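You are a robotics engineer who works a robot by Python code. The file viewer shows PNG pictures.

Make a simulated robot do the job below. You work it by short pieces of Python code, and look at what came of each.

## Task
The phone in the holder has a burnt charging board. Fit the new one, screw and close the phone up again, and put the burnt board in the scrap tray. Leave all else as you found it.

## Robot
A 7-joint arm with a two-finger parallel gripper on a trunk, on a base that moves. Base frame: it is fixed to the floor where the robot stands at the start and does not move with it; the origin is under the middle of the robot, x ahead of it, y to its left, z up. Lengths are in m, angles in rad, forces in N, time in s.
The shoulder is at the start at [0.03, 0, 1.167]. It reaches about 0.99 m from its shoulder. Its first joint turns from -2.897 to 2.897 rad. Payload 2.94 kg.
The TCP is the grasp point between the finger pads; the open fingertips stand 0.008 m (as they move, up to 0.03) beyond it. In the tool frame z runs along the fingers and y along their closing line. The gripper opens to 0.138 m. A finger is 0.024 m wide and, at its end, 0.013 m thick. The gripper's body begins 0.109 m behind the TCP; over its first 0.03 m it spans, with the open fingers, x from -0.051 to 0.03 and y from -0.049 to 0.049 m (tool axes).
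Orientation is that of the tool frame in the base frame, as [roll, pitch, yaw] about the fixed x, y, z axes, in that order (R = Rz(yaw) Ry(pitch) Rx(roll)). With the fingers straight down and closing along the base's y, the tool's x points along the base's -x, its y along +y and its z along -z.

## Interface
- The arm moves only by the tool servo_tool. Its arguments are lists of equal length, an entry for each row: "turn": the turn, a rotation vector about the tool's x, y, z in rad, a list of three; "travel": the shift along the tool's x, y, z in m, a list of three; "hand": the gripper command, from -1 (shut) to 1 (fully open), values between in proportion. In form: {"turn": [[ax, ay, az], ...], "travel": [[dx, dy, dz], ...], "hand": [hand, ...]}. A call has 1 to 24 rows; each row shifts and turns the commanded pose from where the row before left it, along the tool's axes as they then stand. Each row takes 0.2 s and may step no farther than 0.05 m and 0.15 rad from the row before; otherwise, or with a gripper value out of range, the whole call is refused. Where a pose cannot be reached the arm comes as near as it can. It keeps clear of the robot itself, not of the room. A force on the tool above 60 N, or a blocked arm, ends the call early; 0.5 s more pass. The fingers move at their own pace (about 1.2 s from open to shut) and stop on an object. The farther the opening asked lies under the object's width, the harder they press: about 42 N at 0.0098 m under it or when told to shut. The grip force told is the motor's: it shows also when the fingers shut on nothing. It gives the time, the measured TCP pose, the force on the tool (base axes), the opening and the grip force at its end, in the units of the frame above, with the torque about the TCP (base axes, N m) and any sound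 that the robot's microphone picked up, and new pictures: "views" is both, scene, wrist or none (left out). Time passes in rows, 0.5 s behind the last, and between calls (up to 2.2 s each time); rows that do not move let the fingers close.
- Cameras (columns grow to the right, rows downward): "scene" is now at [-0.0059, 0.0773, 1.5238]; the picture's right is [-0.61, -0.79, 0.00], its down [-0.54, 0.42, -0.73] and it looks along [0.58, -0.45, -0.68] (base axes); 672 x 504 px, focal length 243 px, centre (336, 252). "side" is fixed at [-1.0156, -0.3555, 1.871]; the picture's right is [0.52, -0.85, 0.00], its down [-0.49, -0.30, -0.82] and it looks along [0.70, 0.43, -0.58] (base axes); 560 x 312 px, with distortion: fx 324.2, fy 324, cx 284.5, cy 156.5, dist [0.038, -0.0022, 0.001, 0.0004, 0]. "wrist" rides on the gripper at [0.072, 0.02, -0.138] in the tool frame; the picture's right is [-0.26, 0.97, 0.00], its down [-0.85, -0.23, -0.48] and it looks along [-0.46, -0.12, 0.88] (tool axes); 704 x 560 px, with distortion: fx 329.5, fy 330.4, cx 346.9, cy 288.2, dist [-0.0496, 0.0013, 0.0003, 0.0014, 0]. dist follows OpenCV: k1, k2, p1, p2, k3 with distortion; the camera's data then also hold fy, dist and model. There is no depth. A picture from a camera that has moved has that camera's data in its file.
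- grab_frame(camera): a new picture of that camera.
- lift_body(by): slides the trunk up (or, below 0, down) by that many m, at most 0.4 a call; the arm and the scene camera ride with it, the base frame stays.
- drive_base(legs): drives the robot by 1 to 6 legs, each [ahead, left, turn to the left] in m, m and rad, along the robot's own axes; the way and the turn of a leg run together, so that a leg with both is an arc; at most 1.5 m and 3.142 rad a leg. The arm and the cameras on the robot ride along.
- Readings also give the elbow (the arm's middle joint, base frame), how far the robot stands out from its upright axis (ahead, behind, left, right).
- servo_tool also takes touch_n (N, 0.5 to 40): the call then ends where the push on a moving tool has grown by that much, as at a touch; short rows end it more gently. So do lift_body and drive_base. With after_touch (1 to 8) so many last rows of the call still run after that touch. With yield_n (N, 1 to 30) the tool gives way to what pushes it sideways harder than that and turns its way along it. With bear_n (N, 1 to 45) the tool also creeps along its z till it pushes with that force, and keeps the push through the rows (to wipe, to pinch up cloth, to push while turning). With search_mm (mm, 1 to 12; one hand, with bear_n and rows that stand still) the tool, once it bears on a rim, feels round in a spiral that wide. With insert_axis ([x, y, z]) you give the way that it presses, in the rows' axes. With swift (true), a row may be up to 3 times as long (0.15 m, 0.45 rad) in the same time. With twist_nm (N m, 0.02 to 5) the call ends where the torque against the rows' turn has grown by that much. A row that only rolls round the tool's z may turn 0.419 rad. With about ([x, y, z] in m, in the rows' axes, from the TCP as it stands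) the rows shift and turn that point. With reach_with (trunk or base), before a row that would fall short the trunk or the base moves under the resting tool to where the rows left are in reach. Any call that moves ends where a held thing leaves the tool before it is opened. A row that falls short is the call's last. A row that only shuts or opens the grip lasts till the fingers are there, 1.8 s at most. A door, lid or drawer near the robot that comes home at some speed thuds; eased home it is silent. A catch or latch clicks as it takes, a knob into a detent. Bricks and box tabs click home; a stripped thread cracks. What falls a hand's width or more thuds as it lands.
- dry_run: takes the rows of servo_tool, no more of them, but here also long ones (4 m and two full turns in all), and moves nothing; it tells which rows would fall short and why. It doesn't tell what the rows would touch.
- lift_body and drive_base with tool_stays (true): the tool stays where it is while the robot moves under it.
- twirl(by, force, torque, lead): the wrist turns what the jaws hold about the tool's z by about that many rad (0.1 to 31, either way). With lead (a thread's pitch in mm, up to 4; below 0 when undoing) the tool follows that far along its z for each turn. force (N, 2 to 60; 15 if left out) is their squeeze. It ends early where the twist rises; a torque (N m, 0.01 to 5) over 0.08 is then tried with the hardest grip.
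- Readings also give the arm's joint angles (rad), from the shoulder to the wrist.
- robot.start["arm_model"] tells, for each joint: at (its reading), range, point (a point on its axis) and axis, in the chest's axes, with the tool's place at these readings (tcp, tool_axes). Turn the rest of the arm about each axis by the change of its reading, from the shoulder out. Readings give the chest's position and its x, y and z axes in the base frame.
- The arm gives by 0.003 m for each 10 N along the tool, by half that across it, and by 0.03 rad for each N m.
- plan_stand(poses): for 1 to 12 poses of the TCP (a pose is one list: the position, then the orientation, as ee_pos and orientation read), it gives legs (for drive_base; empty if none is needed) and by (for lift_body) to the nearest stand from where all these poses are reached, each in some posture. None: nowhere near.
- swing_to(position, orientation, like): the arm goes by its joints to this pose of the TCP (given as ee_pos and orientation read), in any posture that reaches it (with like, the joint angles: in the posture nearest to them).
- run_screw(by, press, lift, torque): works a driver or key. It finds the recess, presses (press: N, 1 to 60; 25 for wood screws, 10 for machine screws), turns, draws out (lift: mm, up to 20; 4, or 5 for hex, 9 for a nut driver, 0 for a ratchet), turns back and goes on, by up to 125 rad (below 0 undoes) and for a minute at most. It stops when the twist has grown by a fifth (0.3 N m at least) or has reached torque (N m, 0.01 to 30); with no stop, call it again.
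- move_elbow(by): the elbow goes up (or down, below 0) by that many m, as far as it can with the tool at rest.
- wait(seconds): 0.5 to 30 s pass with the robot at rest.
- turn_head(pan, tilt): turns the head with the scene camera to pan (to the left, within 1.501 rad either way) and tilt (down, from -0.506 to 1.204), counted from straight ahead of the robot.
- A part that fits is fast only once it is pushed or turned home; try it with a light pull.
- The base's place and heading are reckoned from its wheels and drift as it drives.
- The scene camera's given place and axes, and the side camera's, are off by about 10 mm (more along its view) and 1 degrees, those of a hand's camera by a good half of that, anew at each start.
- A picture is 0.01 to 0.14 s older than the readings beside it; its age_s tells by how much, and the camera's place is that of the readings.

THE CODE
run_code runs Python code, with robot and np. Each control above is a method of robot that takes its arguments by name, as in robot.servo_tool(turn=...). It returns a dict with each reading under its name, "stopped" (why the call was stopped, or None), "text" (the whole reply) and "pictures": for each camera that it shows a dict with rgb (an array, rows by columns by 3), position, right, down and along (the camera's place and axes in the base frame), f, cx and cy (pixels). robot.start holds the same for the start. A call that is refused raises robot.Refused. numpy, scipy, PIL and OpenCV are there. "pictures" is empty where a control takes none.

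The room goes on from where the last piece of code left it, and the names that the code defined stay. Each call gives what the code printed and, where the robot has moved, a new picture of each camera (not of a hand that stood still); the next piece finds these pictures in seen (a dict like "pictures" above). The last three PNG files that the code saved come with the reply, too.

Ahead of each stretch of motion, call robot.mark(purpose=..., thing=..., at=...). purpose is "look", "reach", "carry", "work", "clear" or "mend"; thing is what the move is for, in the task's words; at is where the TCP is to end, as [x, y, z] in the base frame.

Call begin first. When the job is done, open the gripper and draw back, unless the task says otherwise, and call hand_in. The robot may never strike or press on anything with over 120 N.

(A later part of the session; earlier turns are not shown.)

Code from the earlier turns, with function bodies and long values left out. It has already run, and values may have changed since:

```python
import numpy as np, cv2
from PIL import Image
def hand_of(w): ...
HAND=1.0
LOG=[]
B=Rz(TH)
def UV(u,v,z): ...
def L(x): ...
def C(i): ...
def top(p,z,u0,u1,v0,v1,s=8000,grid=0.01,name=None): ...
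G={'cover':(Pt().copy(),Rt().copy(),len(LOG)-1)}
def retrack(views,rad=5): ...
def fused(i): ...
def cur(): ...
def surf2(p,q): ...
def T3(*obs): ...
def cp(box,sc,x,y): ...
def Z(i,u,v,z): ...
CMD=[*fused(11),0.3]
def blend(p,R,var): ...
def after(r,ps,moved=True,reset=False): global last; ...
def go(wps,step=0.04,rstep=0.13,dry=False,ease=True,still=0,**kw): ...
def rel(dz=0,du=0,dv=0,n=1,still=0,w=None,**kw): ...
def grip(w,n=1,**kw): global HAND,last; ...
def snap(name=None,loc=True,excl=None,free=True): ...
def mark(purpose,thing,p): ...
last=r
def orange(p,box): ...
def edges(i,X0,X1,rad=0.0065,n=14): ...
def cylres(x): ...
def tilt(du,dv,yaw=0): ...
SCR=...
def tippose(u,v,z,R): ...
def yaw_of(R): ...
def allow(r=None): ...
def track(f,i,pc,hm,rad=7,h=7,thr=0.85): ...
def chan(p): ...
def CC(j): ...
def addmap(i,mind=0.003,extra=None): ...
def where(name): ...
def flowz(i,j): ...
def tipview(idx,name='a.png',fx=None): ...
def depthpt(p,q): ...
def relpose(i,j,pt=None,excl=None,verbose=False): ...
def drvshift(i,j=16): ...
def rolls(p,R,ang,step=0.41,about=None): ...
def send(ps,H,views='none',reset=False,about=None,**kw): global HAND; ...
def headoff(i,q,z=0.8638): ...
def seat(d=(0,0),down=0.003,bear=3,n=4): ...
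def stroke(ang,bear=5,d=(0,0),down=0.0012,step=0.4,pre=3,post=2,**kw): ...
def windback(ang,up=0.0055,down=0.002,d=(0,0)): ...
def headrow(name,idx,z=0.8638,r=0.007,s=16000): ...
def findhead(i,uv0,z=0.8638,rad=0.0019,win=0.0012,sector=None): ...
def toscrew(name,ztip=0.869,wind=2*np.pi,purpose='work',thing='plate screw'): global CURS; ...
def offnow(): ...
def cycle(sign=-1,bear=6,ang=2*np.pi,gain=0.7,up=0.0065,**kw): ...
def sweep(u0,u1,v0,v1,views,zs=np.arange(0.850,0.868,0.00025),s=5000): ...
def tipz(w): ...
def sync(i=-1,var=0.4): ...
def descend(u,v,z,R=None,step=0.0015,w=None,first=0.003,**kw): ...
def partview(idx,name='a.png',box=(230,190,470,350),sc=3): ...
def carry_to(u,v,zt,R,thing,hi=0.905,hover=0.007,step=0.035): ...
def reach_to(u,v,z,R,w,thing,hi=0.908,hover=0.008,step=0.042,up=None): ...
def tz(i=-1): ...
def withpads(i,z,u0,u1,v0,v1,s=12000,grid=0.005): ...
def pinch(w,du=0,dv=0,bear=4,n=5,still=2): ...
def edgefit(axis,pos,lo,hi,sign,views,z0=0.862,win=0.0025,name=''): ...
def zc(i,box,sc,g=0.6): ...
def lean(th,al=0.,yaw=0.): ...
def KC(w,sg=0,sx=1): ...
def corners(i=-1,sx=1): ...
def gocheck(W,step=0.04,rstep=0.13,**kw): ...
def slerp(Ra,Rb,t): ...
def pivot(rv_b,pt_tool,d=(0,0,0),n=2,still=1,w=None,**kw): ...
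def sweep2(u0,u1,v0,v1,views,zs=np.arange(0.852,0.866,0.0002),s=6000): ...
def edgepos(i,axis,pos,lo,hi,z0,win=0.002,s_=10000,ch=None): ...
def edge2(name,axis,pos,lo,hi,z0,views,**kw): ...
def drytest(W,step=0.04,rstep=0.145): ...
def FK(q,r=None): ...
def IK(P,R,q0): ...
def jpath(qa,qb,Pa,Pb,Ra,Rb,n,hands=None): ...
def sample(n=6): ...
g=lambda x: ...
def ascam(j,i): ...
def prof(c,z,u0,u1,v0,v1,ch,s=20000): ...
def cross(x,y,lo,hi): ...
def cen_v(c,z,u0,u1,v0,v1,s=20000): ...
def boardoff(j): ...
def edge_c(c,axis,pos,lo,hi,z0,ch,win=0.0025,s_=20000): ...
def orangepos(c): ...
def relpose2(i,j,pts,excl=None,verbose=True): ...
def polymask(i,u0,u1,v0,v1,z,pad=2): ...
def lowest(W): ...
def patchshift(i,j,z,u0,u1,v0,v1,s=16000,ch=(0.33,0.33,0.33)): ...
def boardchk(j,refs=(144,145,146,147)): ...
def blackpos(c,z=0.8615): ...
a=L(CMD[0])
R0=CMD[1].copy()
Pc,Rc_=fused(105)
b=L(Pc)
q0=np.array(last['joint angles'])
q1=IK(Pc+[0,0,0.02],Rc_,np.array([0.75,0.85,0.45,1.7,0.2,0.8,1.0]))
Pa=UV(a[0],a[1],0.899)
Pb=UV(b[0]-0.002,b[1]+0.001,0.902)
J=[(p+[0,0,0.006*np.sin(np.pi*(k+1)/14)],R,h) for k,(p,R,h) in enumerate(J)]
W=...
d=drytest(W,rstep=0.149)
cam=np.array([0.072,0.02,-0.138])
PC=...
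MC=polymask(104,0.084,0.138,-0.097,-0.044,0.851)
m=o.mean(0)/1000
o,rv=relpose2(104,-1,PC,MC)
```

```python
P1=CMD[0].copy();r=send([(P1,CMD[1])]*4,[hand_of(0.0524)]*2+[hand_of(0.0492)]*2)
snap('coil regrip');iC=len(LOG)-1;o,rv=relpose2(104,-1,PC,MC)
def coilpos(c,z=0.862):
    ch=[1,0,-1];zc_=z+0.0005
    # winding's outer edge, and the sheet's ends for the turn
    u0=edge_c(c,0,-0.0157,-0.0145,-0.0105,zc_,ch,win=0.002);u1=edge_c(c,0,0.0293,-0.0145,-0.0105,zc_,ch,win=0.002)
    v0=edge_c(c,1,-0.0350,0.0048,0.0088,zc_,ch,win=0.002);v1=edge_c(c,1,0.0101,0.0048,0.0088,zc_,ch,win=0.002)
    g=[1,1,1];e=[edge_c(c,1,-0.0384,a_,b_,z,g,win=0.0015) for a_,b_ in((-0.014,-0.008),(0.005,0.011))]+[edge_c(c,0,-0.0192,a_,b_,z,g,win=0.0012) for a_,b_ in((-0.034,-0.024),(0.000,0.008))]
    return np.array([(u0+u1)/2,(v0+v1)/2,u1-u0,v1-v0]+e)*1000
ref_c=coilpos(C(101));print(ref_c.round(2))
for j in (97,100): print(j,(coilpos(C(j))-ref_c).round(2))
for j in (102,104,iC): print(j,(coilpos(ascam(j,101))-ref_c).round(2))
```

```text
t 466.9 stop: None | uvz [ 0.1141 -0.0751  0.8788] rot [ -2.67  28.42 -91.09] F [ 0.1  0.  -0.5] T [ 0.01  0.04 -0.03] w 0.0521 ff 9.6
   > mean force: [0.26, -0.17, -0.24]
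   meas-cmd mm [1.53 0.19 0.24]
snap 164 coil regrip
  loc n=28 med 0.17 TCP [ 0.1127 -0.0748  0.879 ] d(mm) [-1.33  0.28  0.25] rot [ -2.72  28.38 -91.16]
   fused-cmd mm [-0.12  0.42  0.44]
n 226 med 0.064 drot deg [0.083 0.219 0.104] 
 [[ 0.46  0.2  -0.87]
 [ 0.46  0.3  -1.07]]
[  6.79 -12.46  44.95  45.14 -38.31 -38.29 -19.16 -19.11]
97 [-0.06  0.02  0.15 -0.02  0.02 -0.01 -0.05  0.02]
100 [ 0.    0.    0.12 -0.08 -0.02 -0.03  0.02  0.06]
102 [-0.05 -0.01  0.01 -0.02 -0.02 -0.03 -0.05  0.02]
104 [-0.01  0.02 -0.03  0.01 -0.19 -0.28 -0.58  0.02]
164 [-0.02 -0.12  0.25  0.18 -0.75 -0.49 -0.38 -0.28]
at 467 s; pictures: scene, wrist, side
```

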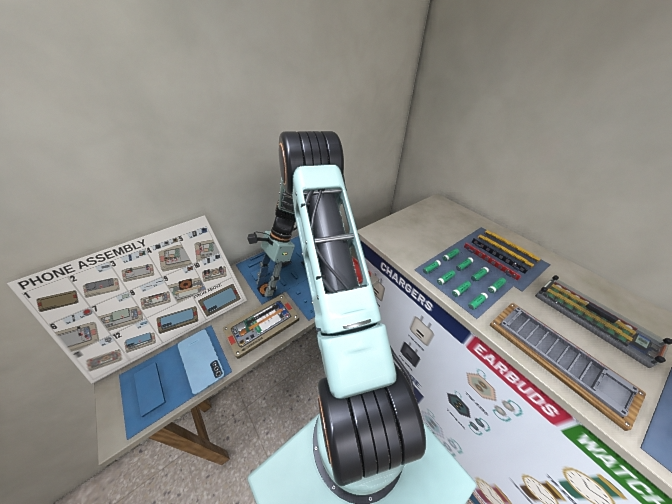

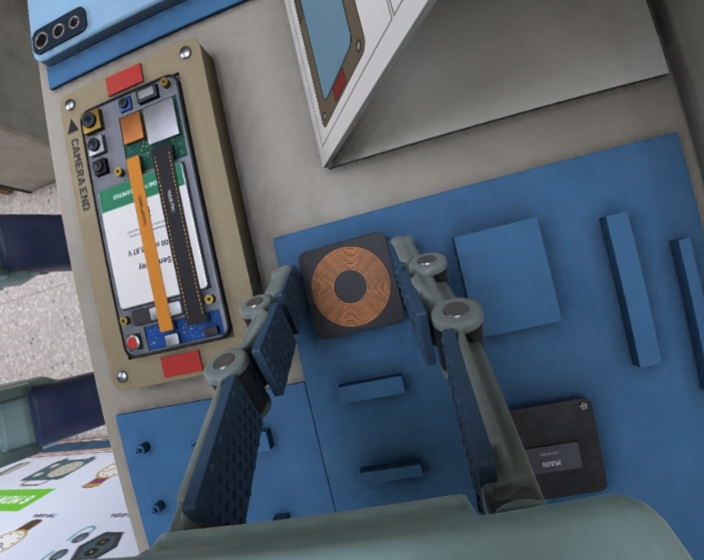

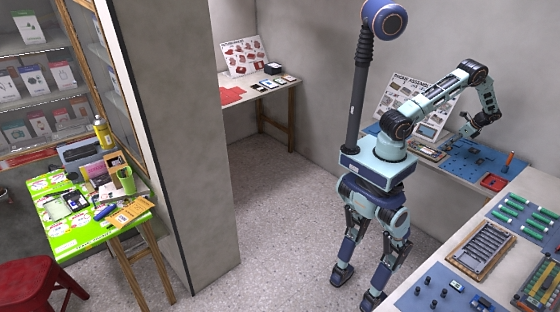

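```python
sync();a=L(CMD[0]);R0=CMD[1].copy();Pb_,Rb=G['coil'][0];b=L(Pb_)+[0,0.0001,0]
mark('carry','coil',Pb_)
W=[(UV(a[0],a[1],a[2]+0.004),R0),(UV(a[0]-0.002,a[1]+0.001,a[2]+0.017),R0),(UV(a[0]-0.018,a[1]+0.008,0.904),R0),(UV(b[0]+0.008,b[1]-0.004,0.906),Rb),(UV(b[0],b[1],b[2]+0.010),Rb,None,0.01),(UV(b[0],b[1],b[2]+0.0045),Rb,None,0.0017)]
r=gocheck(W,step=0.032)
MC1=polymask(101,-0.020,0.034,-0.039,0.014,0.862)|polymask(101,-0.021,0.034,-0.081,-0.064,0.858);PC1=[(0.0067,-0.0384,0.862),(0.0067,0.0134,0.862)]
snap('coil over seat');relpose2(101,-1,PC1,MC1);print((coilpos(ascam(-1,101))-ref_c).round(2),corners(-1,-1))
```

```text
t 469.7 stop: None | uvz [ 0.0075 -0.0175  0.8966] rot [ -2.78  27.96 -91.32] F [ 0.6  0.2 -0.5] T [-0.03  0.02  0.01] w 0.0521 ff 9.6
   meas-cmd mm [-0.61 -0.32  1.01]
snap 165 coil over seat
  loc n=39 med 0.12 TCP [ 0.0079 -0.0169  0.8961] d(mm) [ 0.41  0.58 -0.5 ] rot [ -2.81  27.98 -91.27]
   fused-cmd mm [0.02 0.38 0.15]
n 141 med 0.079 drot deg [-0.013 -0.087  0.007] 
 [[-0.12  0.32  5.01]
 [-0.13  0.32  5.  ]]
[-0.06 -0.13  0.29  0.2  -0.44 -0.31 -0.14 -0.28] [array([-0.0194, -0.0137,  0.8656]), array([ 0.0326, -0.0136,  0.8634])]
at 470 s; pictures: scene, wrist, side
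```

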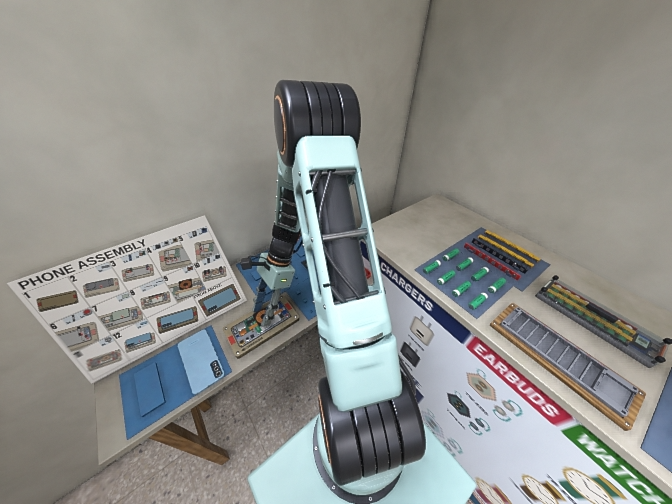

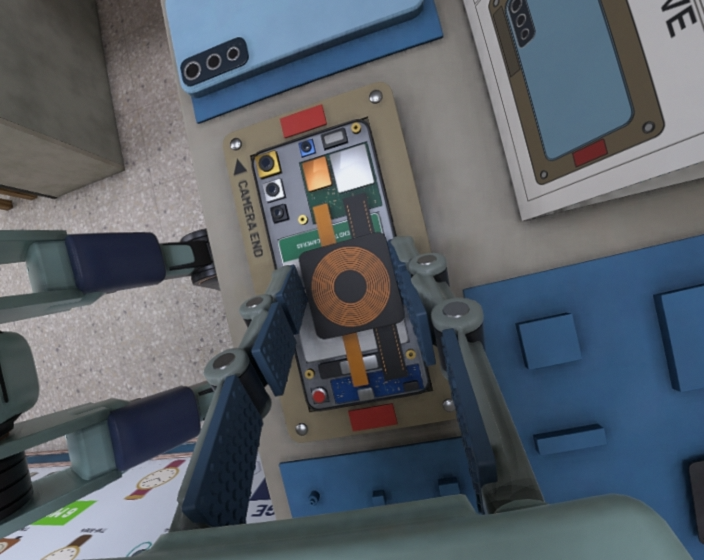

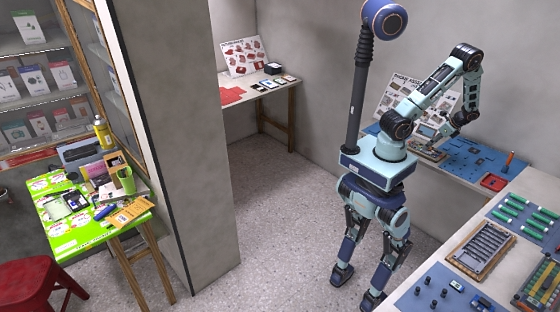

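```python
r=rel(dz=-0.0044,du=0.0002,dv=-0.0002,n=6)
snap('coil near seat');relpose2(101,-1,PC1,MC1);print((coilpos(ascam(-1,101))-ref_c).round(2),corners(-1,-1))
```

```text
t 471.3 stop: None | uvz [ 0.0083 -0.018   0.8907] rot [ -2.78  27.96 -91.32] F [0.3 1.4 0.8] T [ 0.02 -0.02  0.  ] w 0.0521 ff 9.6
   meas-cmd mm [ 0.22 -0.59 -0.85]
snap 166 coil near seat
  loc n=38 med 0.12 TCP [ 0.0084 -0.0173  0.8915] d(mm) [0.09 0.71 0.85] rot [ -2.81  28.02 -91.27]
   fused-cmd mm [0.24 0.28 0.24]
n 141 med 0.035 drot deg [-0.033 -0.129 -0.016] 
 [[ 0.33 -0.11  0.5 ]
 [ 0.35 -0.11  0.47]]
[-0.02 -0.12  0.24  0.19 -0.44 -0.3  -0.13 -0.26] [array([-0.019 , -0.0141,  0.8611]), array([ 0.0331, -0.0141,  0.8588])]
at 471 s; pictures: scene, wrist, side
```

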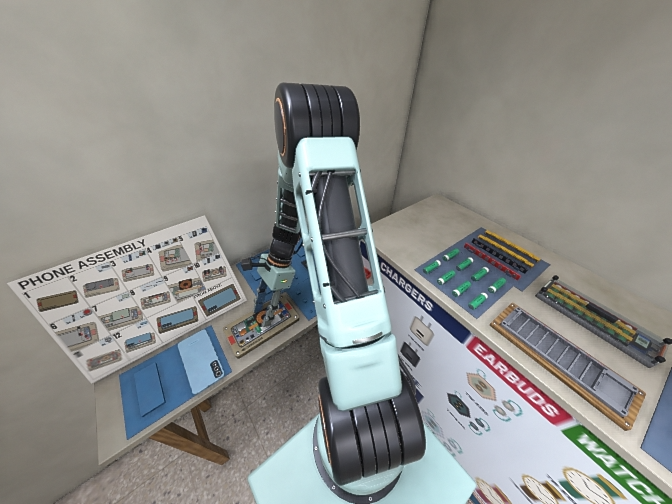

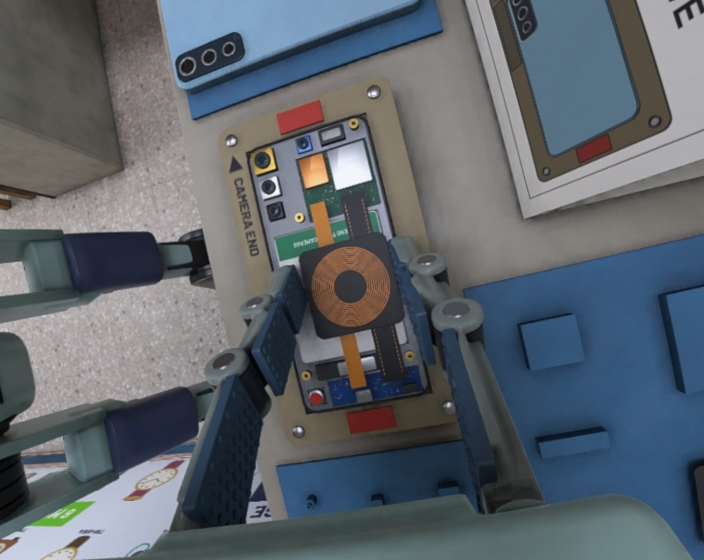

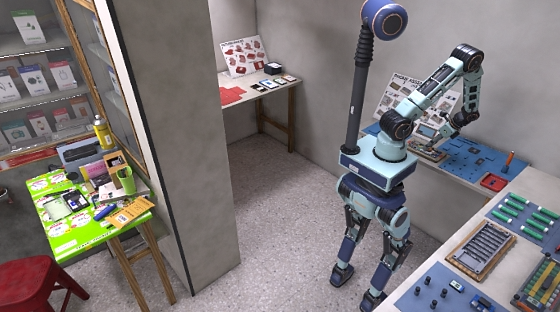

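```python
r=rel(dz=-0.0005,du=-0.0002,dv=0.0002,n=1,still=1)
snap('coil low');relpose2(101,-1,PC1,MC1)
r=grip(0.058);snap('coil let go');print((coilpos(C(-1))-ref_c).round(2))
Image.fromarray(np.hstack([zc(100,(280,215,430,350),4.5),zc(-1,(280,215,430,350),4.5)])).save('a.png')
```

```text
t 471.7 stop: None | uvz [ 0.0083 -0.018   0.8907] rot [ -2.78  27.96 -91.32] F [ 0.1 -0.1  2. ] T [0. 0. 0.] w 0.0521 ff 9.7
snap 167 coil low
  loc n=39 med 0.12 TCP [ 0.0084 -0.0173  0.8912] d(mm) [0.05 0.7  0.46] rot [ -2.81  28.01 -91.28]
   fused-cmd mm [0.41 0.07 0.35]
n 141 med 0.036 drot deg [-0.004 -0.119 -0.01 ] 
 [[ 0.31 -0.13  0.08]
 [ 0.32 -0.13  0.08]]
t 472.3 stop: None | uvz [ 0.0083 -0.0183  0.8907] rot [ -2.78  27.96 -91.32] F [-0.1 -0.2 -0.3] T [ 0.    0.   -0.03] w 0.0584 ff 0.0
   > mean force: [0.01, 0.0, 1.32]
snap 168 coil let go
  loc n=39 med 0.14 TCP [ 0.0083 -0.0175  0.8911] d(mm) [0.04 0.79 0.41] rot [ -2.81  28.01 -91.29]
   fused-cmd mm [ 0.35 -0.06  0.3 ]
[ 0.08 -0.17  0.37  0.29 -0.5  -0.37  0.14 -0.16]
at 472 s; pictures: scene, wrist, side, a.png
```

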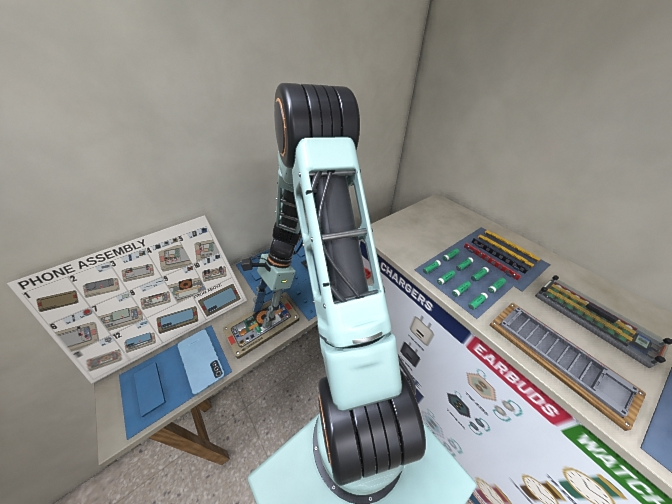

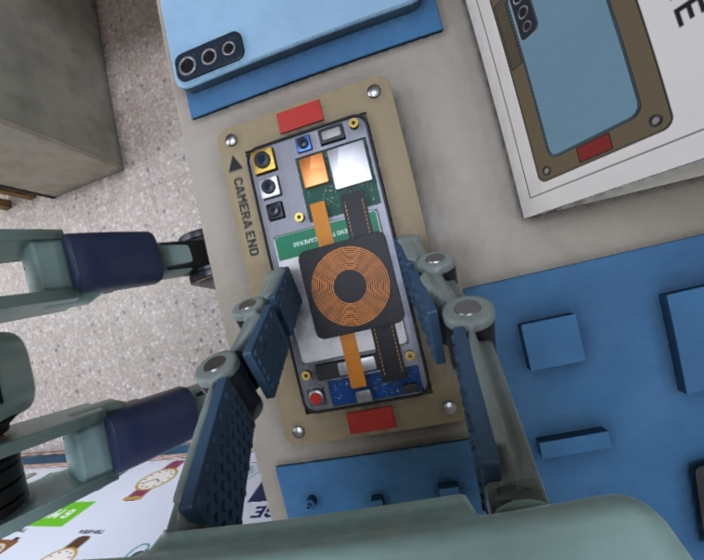

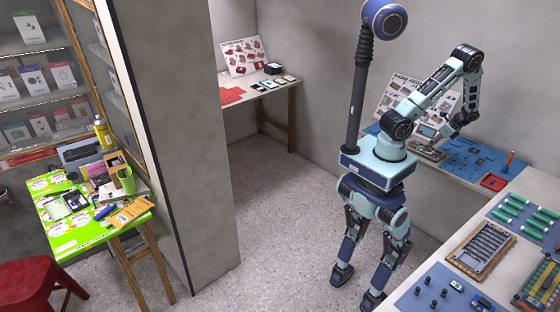

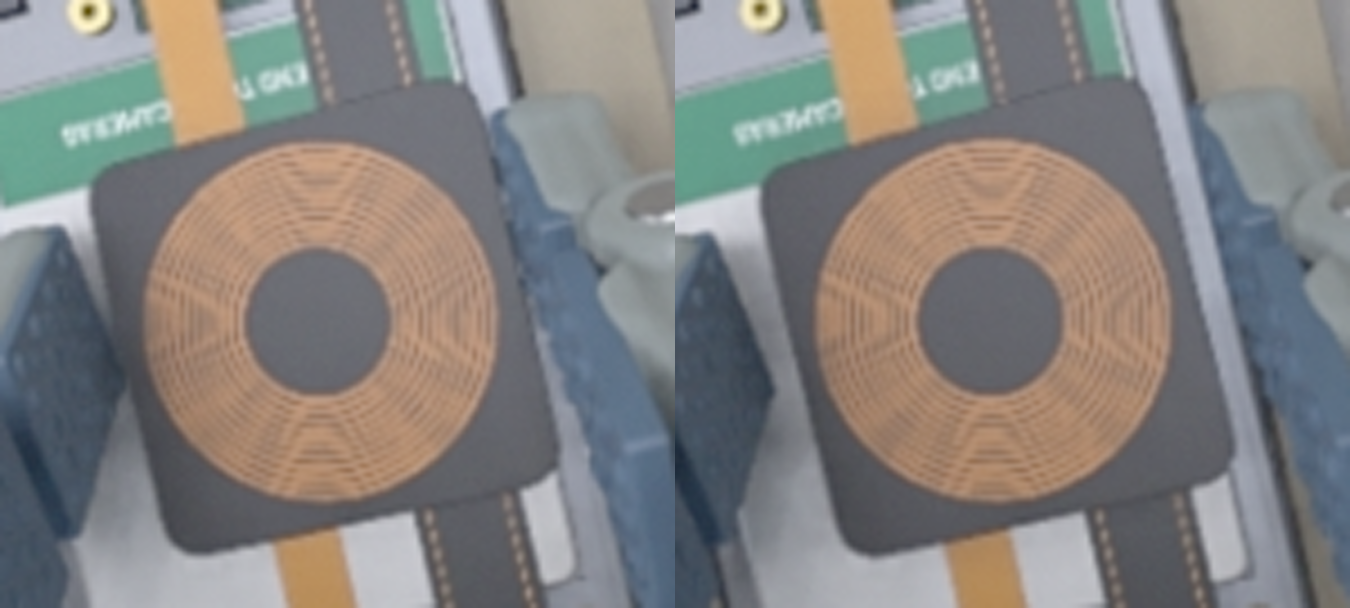

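```python
sync();a=L(CMD[0]);R_=CMD[1];Rp=lean(np.radians(-28),0.,-np.pi/2)
Xp=UV(0.0067,-0.0128,0.8665);Pp=Xp-Rp@KC(0.014,0,-1);mark('work','coil',Pp-[0,0,0.004])
ps=[(UV(a[0],a[1],a[2]+0.001),R_),(UV(a[0],a[1],a[2]+0.004),R_),(UV(a[0],a[1],a[2]+0.009),R_),(Pp+[0,0,0.003],slerp(R_,Rp,0.5)),(Pp+[0,0,0.0015],Rp),(Pp,Rp)]
r=send(ps,[HAND,HAND,HAND,hand_of(0.04),hand_of(0.02),hand_of(0.014)])
a=L(CMD[0]);r=descend(a[0],a[1],a[2]-0.007,step=0.0006,first=0.001,touch_n=5)
snap('coil pressed');print((coilpos(C(-1))-ref_c).round(2),corners(-1,-1))
Image.fromarray(np.hstack([zc(100,(280,215,430,350),4.5),zc(-1,(280,215,430,350),4.5)])).save('a.png')
```

```text
t 473.7 stop: None | uvz [ 0.006  -0.0158  0.8965] rot [ -0.03  28.19 -90.06] F [-0.1 -0.1  0.6] T [-0.02  0.01 -0.01] w 0.0139 ff 0.1
   meas-cmd mm [-0.7  -0.47 -0.38]
t 476.0 stop: stopped in row 9: the force on the tool changed by as much as was asked; the commanded pose now lies on the row's line, as far along as the tool got | uvz [ 0.0069 -0.0153  0.8926] rot [ -0.03  28.19 -90.06] F [ 0.2 -0.4  0.8] T [ 0.01  0.01 -0.01] w 0.0139 ff 0.0
   > heard: snap
snap 169 coil pressed
  loc n=38 med 0.09 TCP [ 0.0075 -0.0163  0.8931] d(mm) [ 0.62 -0.95  0.5 ] rot [ -0.1   28.12 -90.08]
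   fused-cmd mm [ 1.03 -0.79  0.5 ]
[-1.38 -0.03 -0.03  0.07 -0.21 -0.02  0.92 -0.14] [array([ 0.0005, -0.0137,  0.8627]), array([ 0.0144, -0.0137,  0.8627])]
at 476 s; pictures: scene, wrist, side, a.png
```

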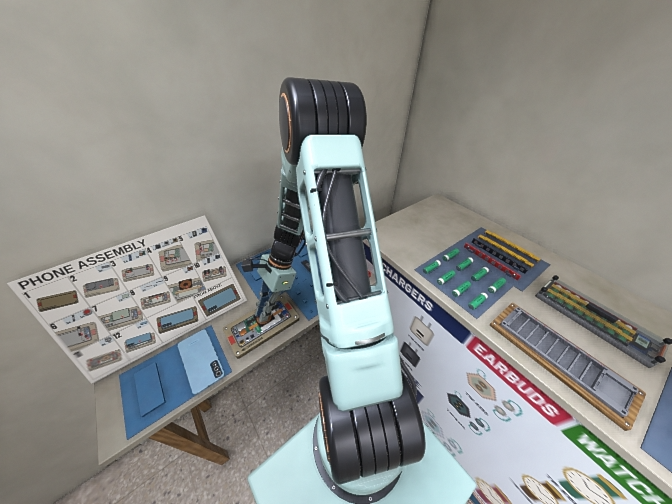

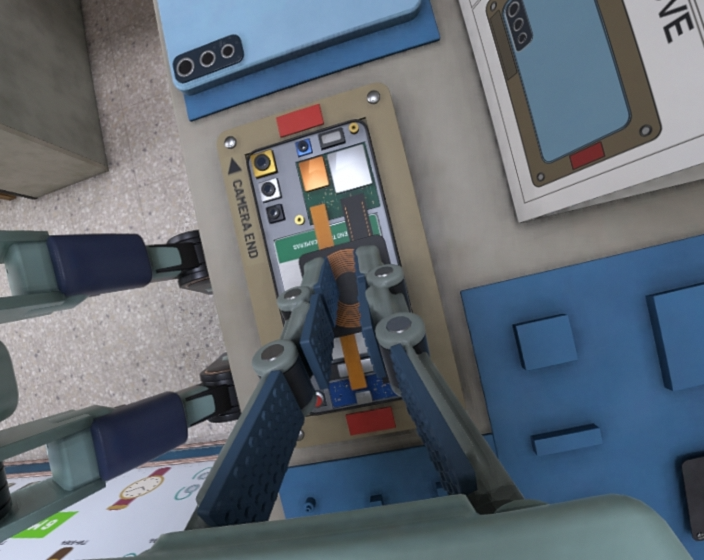

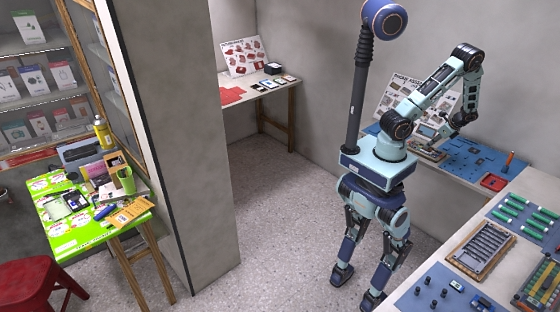

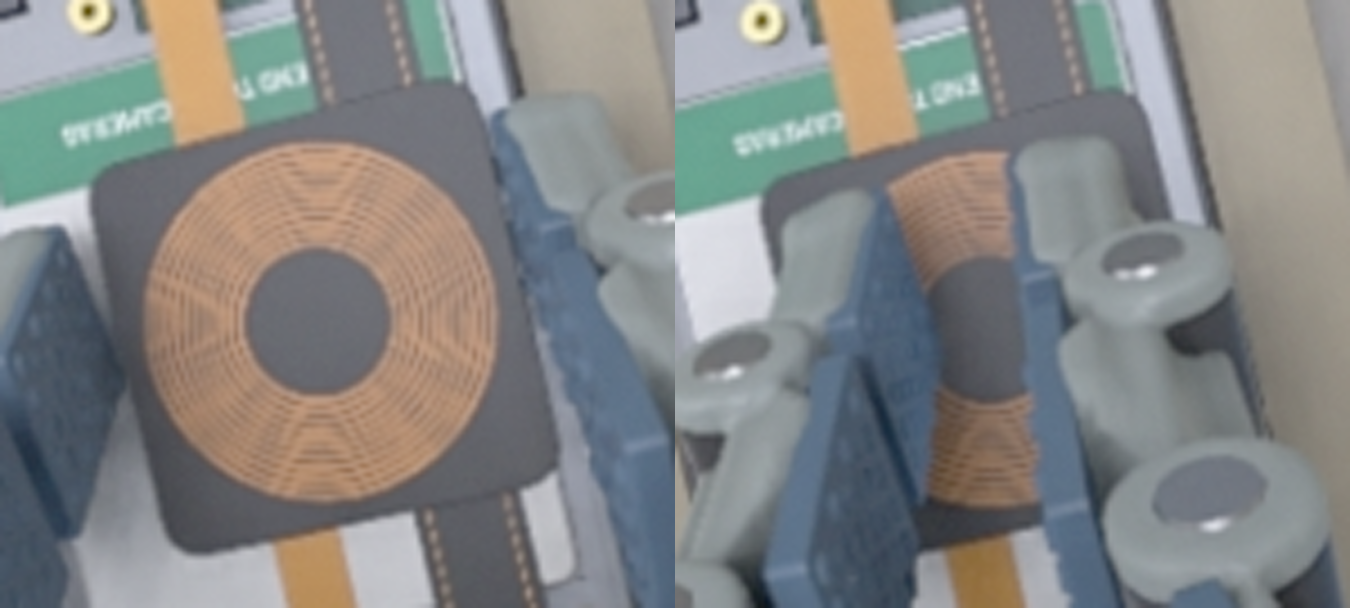

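```python
sync();a=L(CMD[0]);R0=CMD[1].copy();Ps_,Rs_=fused(76);b=L(Ps_);print(b)
W=[(UV(a[0],a[1],a[2]+0.0012),R0),(UV(a[0],a[1],a[2]+0.005),R0),(UV(a[0]+0.002,a[1]-0.004,a[2]+0.014),R0),(UV(a[0]+0.016,a[1]-0.034,0.912),slerp(R0,Rs_,0.12),hand_of(0.025)),(UV(b[0]-0.006,b[1]+0.012,0.902),Rs_,hand_of(0.079)),(UV(b[0],b[1],b[2]+0.012),Rs_,None,0.012),(UV(b[0],b[1],b[2]+0.006),Rs_,None,0.002)]
print(lowest(W));mark('reach','SUB plate',Ps_);r=gocheck(W,step=0.04,rstep=0.13)
MS=polymask(75,0.078,0.150,-0.258,-0.230,0.8515);PS=[(0.079,-0.244,0.851),(0.149,-0.244,0.851)]
snap('over SUB rest');relpose2(75,-1,PS,MS)
Image.fromarray(np.hstack([zc(75,(250,200,450,340),3.5),zc(-1,(250,200,450,340),3.5)])).save('a.png')
```

```text
[ 0.113  -0.2439  0.8756]
[np.float64(0.8639), np.float64(0.8677), np.float64(0.8767), np.float64(0.8806), np.float64(0.8748), np.float64(0.8605), np.float64(0.8545)]
t 479.3 stop: None | uvz [ 0.1108 -0.2434  0.8814] rot [  0.38   0.06 -89.83] F [-0.1  0.2  0. ] T [0.02 0.02 0.  ] w 0.0786 ff 0.0
   meas-cmd mm [-2.29  0.48 -0.25]
snap 170 over SUB rest
  loc n=3 med 0.58 TCP [ 0.1112 -0.244   0.8812] d(mm) [ 0.47 -0.53 -0.17] rot [  0.42  -0.03 -89.82]
   fused-cmd mm [-0.9  -0.24 -0.32]
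n 65 med 0.366 drot deg [-0.165 -0.266 -0.019] 
 [[-0.88  0.17  6.5 ]
 [-0.89  0.15  6.83]]
at 479 s; pictures: scene, wrist, side, a.png
```

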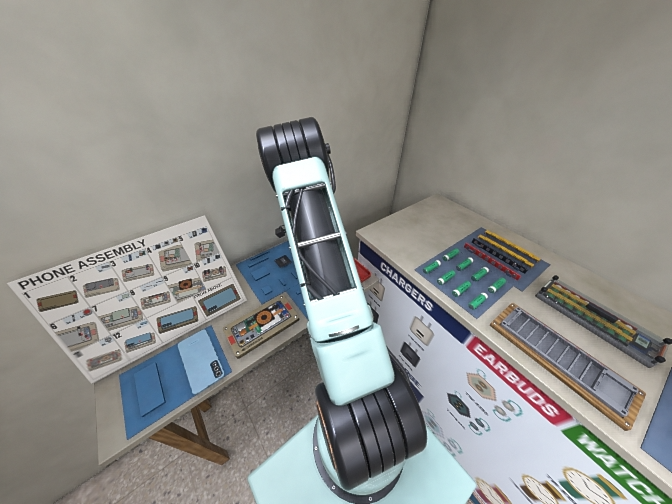

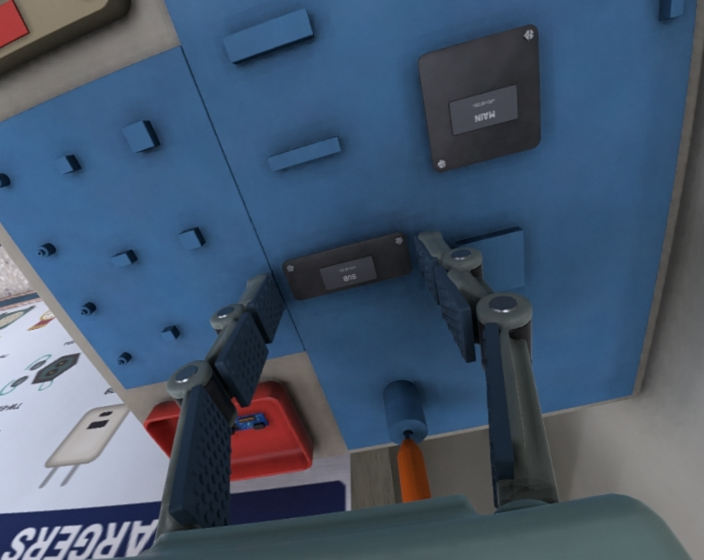

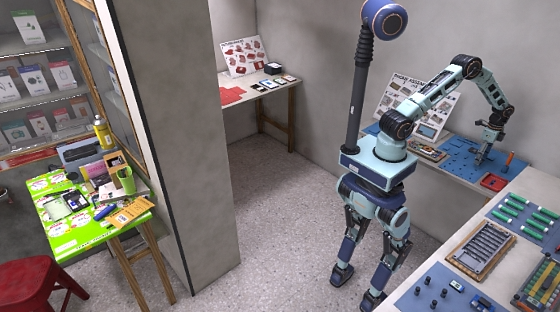

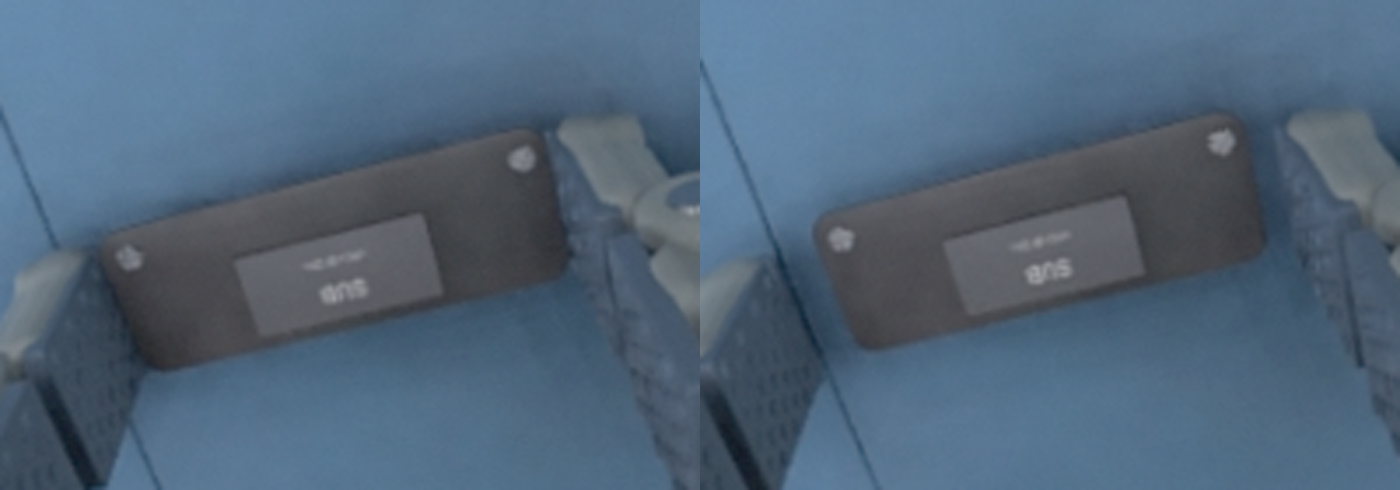

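```python
r=pivot([0.002,0.004,0],np.array([0,0,0.027]),d=(0.0008,-0.0001,-0.0062),n=4,still=0)
snap('at SUB');relpose2(75,-1,PS,MS)
def spot(c,z,u,v,rad=0.003,s=20000):
    im=top(c,z,u-rad,u+rad,v-rad,v+rad,s,0).astype('f4').mean(2);bg=np.percentile(im,20);w=np.clip(np.minimum(im,bg+0.55*(im.max()-bg))-bg-0.2*(im.max()-bg),0,None)
    ys,xs=np.indices(im.shape);return u+rad-((w*ys).sum()/w.sum()+.5)/s,v+rad-((w*xs).sum()/w.sum()+.5)/s
def subpos(c):
    g=[1,1,1];z=0.8635
    e=[edge_c(c,0,-0.0153,-0.075,-0.065,z,g,win=0.002),edge_c(c,0,0.0148,-0.075,-0.065,z,g,win=0.002),edge_c(c,1,-0.0625,-0.013,-0.006,z,g,win=0.002),edge_c(c,1,-0.0625,0.006,0.013,z,g,win=0.002),edge_c(c,1,-0.0768,-0.010,0.010,z,g,win=0.0015)]
    return np.array([(e[0]+e[1])/2,e[1]-e[0],e[2],e[3],e[4],*spot(c,0.864,*SCR['sub_near'][:2]),*spot(c,0.864,*SCR['sub_far'][:2])])*1000
ref_s=subpos(C(72));print(ref_s.round(2))
for j in (71,): print(j,(subpos(C(j))-ref_s).round(2))
for j in (73,74,75,76,-1): print(j,(subpos(ascam(j,72))-ref_s).round(2))
```

```text
t 480.4 stop: None | uvz [ 0.1129 -0.244   0.8751] rot [ -0.03   0.4  -90.  ] F [-0.2  0.1  0.1] T [ 0.01 -0.02  0.01] w 0.0786 ff 0.0
   meas-cmd mm [-0.1  -0.15 -0.25]
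snap 171 at SUB
  loc n=3 med 1.56 TCP [ 0.1126 -0.2441  0.8754] d(mm) [-0.35 -0.05  0.26] rot [ -0.06   0.38 -90.  ]
   fused-cmd mm [-0.42 -0.16  0.09]
n 65 med 0.103 drot deg [ 0.083  0.181 -0.009] 
 [[-1.47  0.42  0.54]
 [-1.47  0.41  0.32]]
[ -0.46  30.1  -62.51 -62.42 -76.78 -31.01 -57.8   30.87 -58.17]
71 [-0.04  0.05  0.04 -0.13 -0.1  -0.19 -0.19  0.06 -0.09]
73 [ 0.01  0.    0.01  0.01 -0.02  0.24  0.39 -0.12  0.53]
74 [-0.02  0.02  0.06 -0.01  0.03  0.28  0.41 -0.11  0.47]
75 [-0.02  0.05  0.06 -0.01  0.04  0.28  0.39 -0.12  0.46]
76 [0.07 0.   0.08 0.01 0.02 0.37 0.44 0.01 0.47]
-1 [ 1.5  -0.09 -0.12 -0.18 -0.11  1.47  0.29  1.12  0.36]
at 480 s; pictures: scene, wrist, side
```

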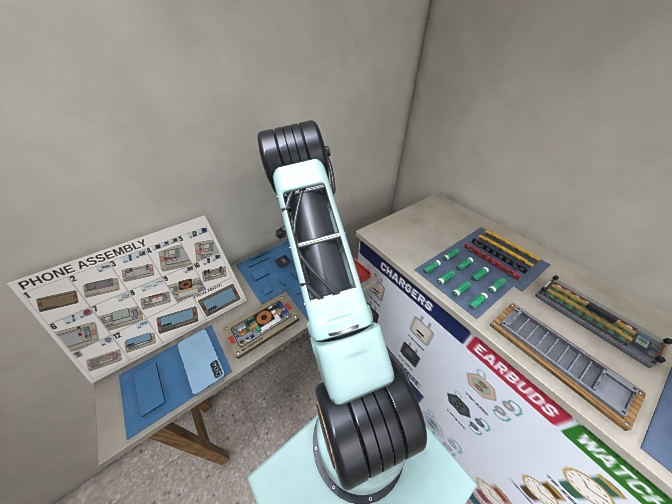

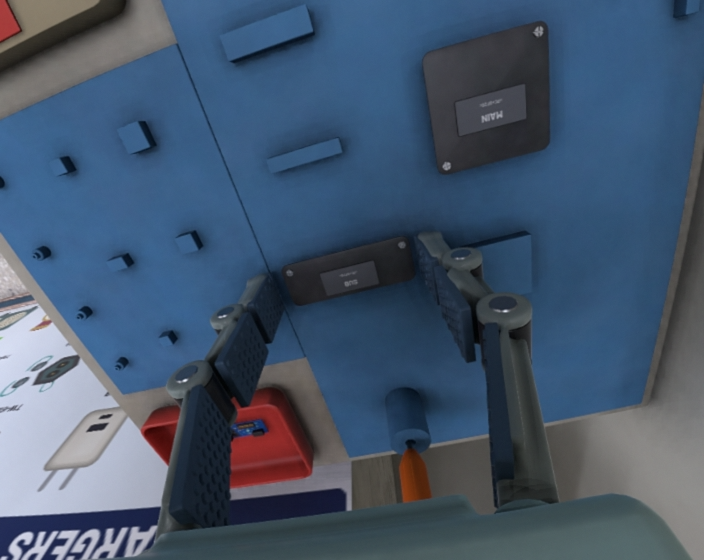

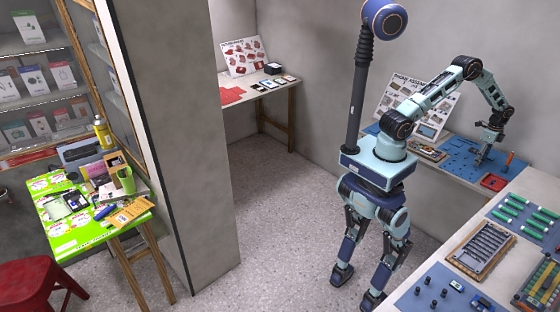

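```python
P1=CMD[0]+B@np.array([0.001,0,0]);r=send([(P1,CMD[1])]*5,[hand_of(0.075)]+[hand_of(0.0718)]*2+[hand_of(0.0665)]*2)
snap('SUB regrip');iS=len(LOG)-1;oS,rvS=relpose2(75,-1,PS,MS);print((subpos(ascam(-1,72))-ref_s).round(2))
sync();a=L(CMD[0]);R0=CMD[1].copy();Pb_,Rb=fused(72);b=L(Pb_)+[0,oS[:,1].mean()/1000,oS[:,2].mean()/1000]
mark('carry','SUB plate',UV(*b))
W=[(UV(a[0],a[1],a[2]+0.004),R0),(UV(a[0]-0.001,a[1]+0.002,a[2]+0.018),R0),(UV(a[0]-0.014,a[1]+0.022,0.902),R0),(UV(b[0]+0.006,b[1]-0.009,0.904),Rb),(UV(b[0],b[1],b[2]+0.012),Rb,None,0.01),(UV(b[0],b[1],b[2]+0.006),Rb,None,0.0017)]
r=gocheck(W,step=0.032)
MS1=polymask(72,-0.037,0.037,-0.081,-0.052,0.8625);PS1=[(*SCR['sub_near'][:2],0.8613),(*SCR['sub_far'][:2],0.8613)]
snap('SUB over seat');relpose2(72,-1,PS1,MS1);print((subpos(ascam(-1,72))-ref_s).round(2))
Image.fromarray(np.hstack([zc(72,(250,200,450,340),3.5),zc(-1,(250,200,450,340),3.5)])).save('a.png')
```

```text
t 482.0 stop: None | uvz [ 0.1122 -0.2453  0.8764] rot [ -0.03   0.4  -89.94] F [0.4 0.2 0.3] T [ 0.02 -0.01  0.01] w 0.0706 ff 19.0
   > mean force: [0.2, 0.2, -0.28]
   meas-cmd mm [-1.83 -1.39  1.13]
snap 172 SUB regrip
  loc n=4 med 0.43 TCP [ 0.1128 -0.245   0.8759] d(mm) [ 0.61  0.34 -0.49] rot [  0.06   0.33 -89.97]
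   fused-cmd mm [-0.76 -0.7   0.35]
n 68 med 0.204 drot deg [ 0.082  0.152 -0.011] 
 [[-0.17 -0.29  0.32]
 [-0.17 -0.3   0.14]]
[ 0.    0.02  0.33  0.37  0.34  0.07  0.54 -0.18  0.99]
t 485.3 stop: None | uvz [ 0.0006 -0.0646  0.8928] rot [ -0.09  -0.23 -89.88] F [-0.4 -0.   0. ] T [-0.01 -0.03  0.01] w 0.0706 ff 18.4
   meas-cmd mm [ 1.04  2.59 -0.73]
snap 173 SUB over seat
  loc n=37 med 0.18 TCP [ 0.0003 -0.0651  0.8943] d(mm) [-0.38 -0.46  1.51] rot [ -0.11  -0.27 -89.98]
   fused-cmd mm [0.25 1.11 1.06]
n 124 med 0.119 drot deg [-0.071  0.119  0.013] 
 [[0.56 1.76 7.01]
 [0.56 1.77 6.89]]
[ 0.02 -0.01  0.3   0.38  0.25  0.06  0.47 -0.09  1.06]
at 485 s; pictures: scene, wrist, side, a.png
```

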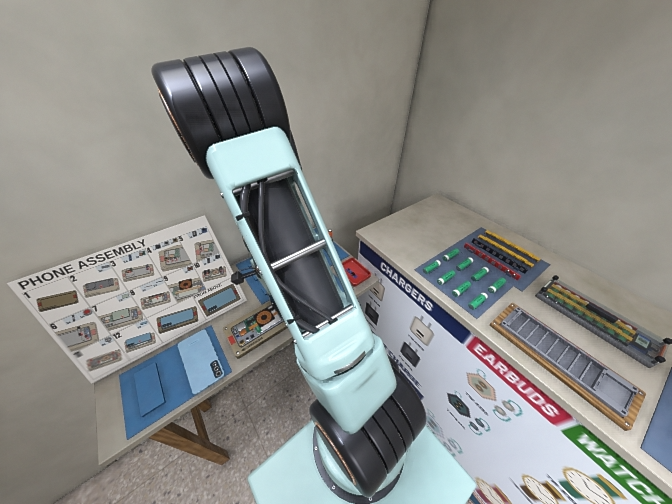

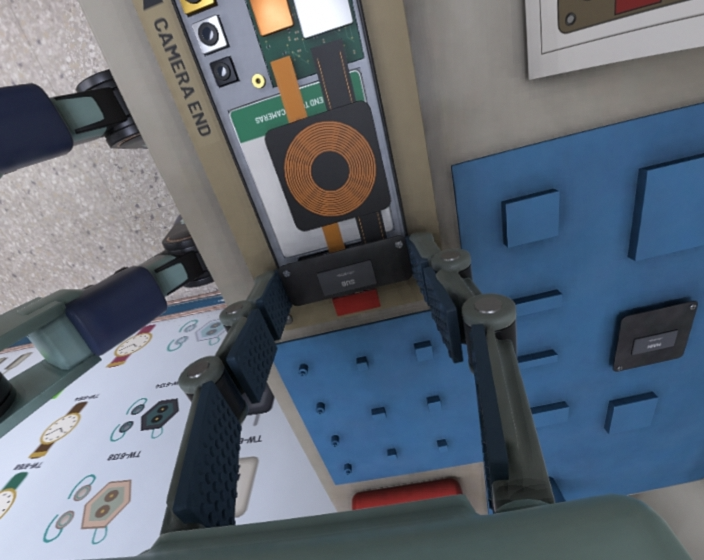

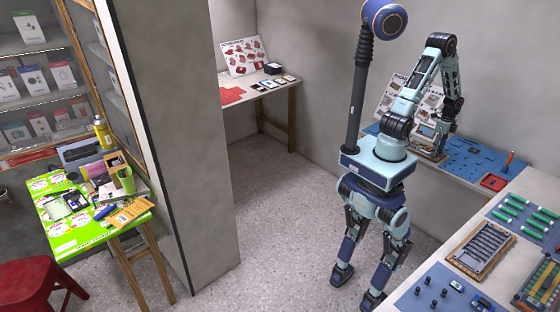

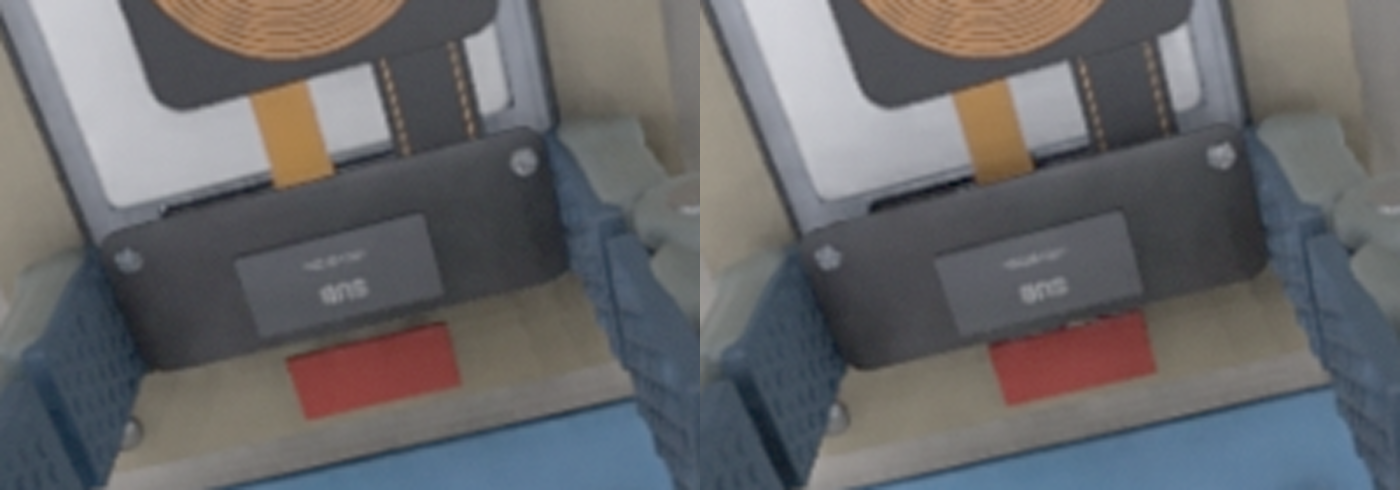

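```python
print(L(CMD[0]), L(fused(-1)[0]), L(fused(72)[0]))
print(PS1)
print('in-hand', (subpos(ascam(-1,72))-ref_s).round(2))
print('world', (subpos(C(-1))-ref_s).round(2))
o,rv=relpose2(72,-1,PS1,MS1)
from PIL import Image
Image.fromarray(np.hstack([LOG[72]['rgb'],LOG[-1]['rgb']])).save('a.png')
```

```text
[ 0.     -0.0662  0.8932] [ 0.0003 -0.0651  0.8943] [-0.0004 -0.0669  0.8873]
[(np.float64(-0.0313), np.float64(-0.0579), 0.8613), (np.float64(0.0304), np.float64(-0.0581), 0.8613)]
in-hand [ 0.02 -0.01  0.3   0.38  0.25  0.06  0.47 -0.09  1.06]
world [-0.4   1.33 -1.03 -0.91 -1.34 -1.67 -0.73  0.83  0.03]
n 124 med 0.119 drot deg [-0.071  0.119  0.013] 
 [[0.56 1.76 7.01]
 [0.56 1.77 6.89]]
at 485 s; pictures: a.png
```

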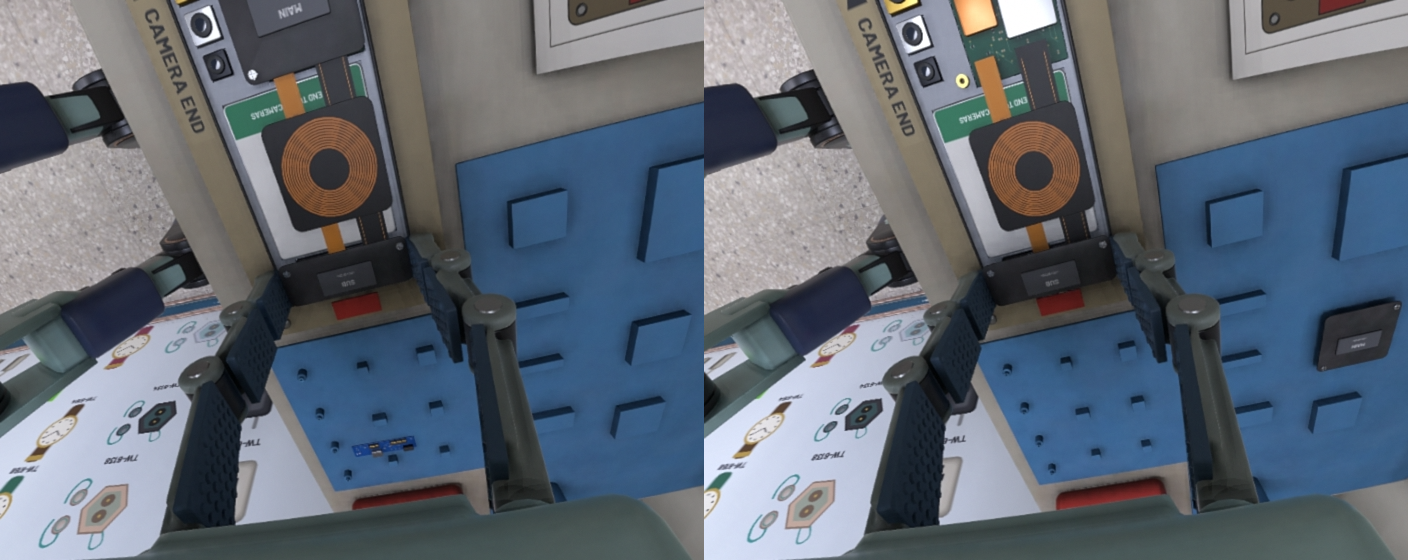

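```python
mark('carry','SUB plate',UV(-0.0004,-0.0672,0.8875))
c0=L(CMD[0])
r=descend(c0[0]-0.0004,c0[1]-0.0017,c0[2]-0.0033,first=0.0018,touch_n=4)
snap('sub_hover2')
o,rv=relpose2(72,-1,PS1,MS1)
print('in-hand', (subpos(ascam(-1,72))-ref_s).round(2))
```

```text
t 486.0 stop: None | uvz [-0.0008 -0.0679  0.8889] rot [ -0.09  -0.23 -90.  ] F [ 0.3 -0.  -0.6] T [ 0.01  0.   -0.01] w 0.0706 ff 18.3
   meas-cmd mm [-0.38  0.02 -1.05]
snap 174 sub_hover2
  loc n=36 med 0.15 TCP [-0.0001 -0.0672  0.8892] d(mm) [0.68 0.69 0.34] rot [ -0.15  -0.28 -90.01]
   fused-cmd mm [ 0.42  0.7  -0.39]
n 124 med 0.061 drot deg [-0.076  0.224 -0.003] 
 [[ 0.26 -0.33  2.07]
 [ 0.26 -0.34  1.83]]
in-hand [ 0.02 -0.02  0.35  0.5   0.43 -0.43  0.95 -0.82  1.12]
at 486 s; pictures: scene, wrist, side
```

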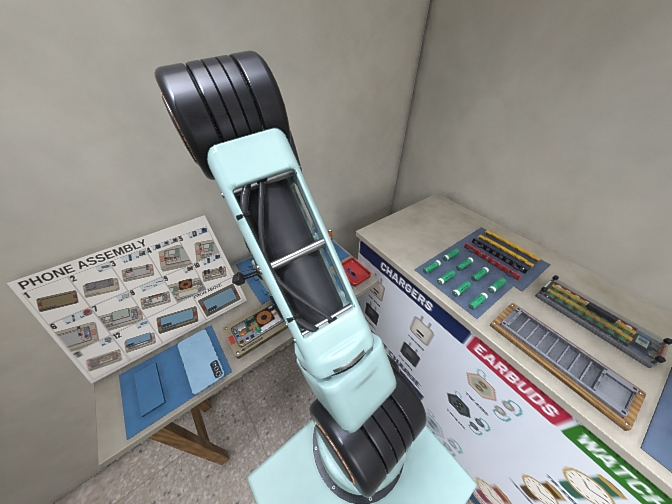

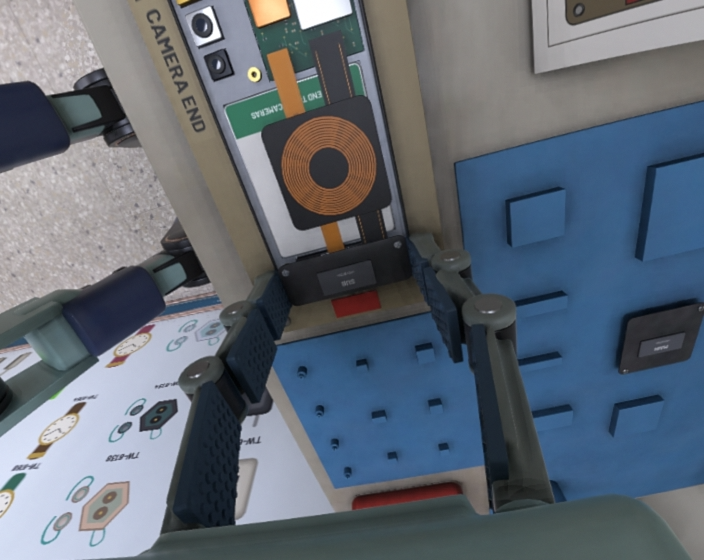

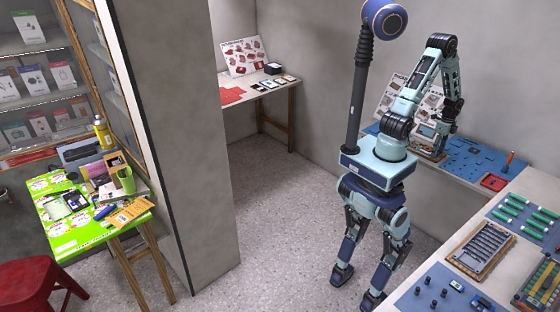

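```python
c0=L(CMD[0])
r=descend(c0[0]-0.0001,c0[1],c0[2]-0.0024,first=0.0008,step=0.0008,touch_n=4)
print(r['text'][:600])
snap('sub_down')
o,rv=relpose2(72,-1,PS1,MS1)
print('in-hand', (subpos(ascam(-1,72))-ref_s).round(2))
print('world', (subpos(C(-1))-ref_s).round(2))
```

```text
t 487.2 stop: None | uvz [-0.0019 -0.0672  0.8879] rot [ -0.03  -0.23 -89.88] F [-1.3  0.9 -0.6] T [ 0.06 -0.01 -0.01] w 0.0706 ff 18.9
   > heard: snap
   meas-cmd mm [-1.32  0.71  0.67]
clock: 487.2
ee_pos: [0.6382, -0.3028, 0.8879]
orientation: [-3.141, 0.004, 1.276]
wrist_force: [-1.0, 1.2, -0.6]
torque: [0.05, -0.03, -0.01]
width: 0.0706
finger_force: 18.9
joint angles: [-0.037, 0.569, -0.185, 2.107, 0.208, 0.482, 1.262]
elbow: [0.4788, -0.1996, 1.4551]
joints allow a turn about the tool's z of: [2.443, -5.411]
trunk travel left (down, up): [-0.39, 0.064]
robot x, y, heading: [0.2381, -0.1254, -0.299]
stands out: [0.495, 0.283, 0.283, 0.283]
chest position: [0.2372, -0.1255, 1.1689]
chest axes: [[0.9555, -0.2951, 0.0001], [0.2951, 0.9555, -0.0001], [0.0, 0.0001, 1.0]]
head
snap 175 sub_down
  loc n=37 med 0.17 TCP [-0.0001 -0.0674  0.8886] d(mm) [ 1.83 -0.24  0.67] rot [ -0.07  -0.23 -89.96]
   fused-cmd mm [0.83 0.3  1.17]
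n 124 med 0.044 drot deg [-0.021  0.185  0.046] 
 [[ 0.35 -0.59  1.49]
 [ 0.35 -0.55  1.29]]
in-hand [ 0.11 -0.06  0.44  0.54  0.51 -0.31  1.16 -0.82  1.12]
world [ 0.17  0.21 -0.66 -0.53 -0.69 -0.55  0.12 -0.53  0.12]
at 487 s; pictures: scene, wrist, side
```

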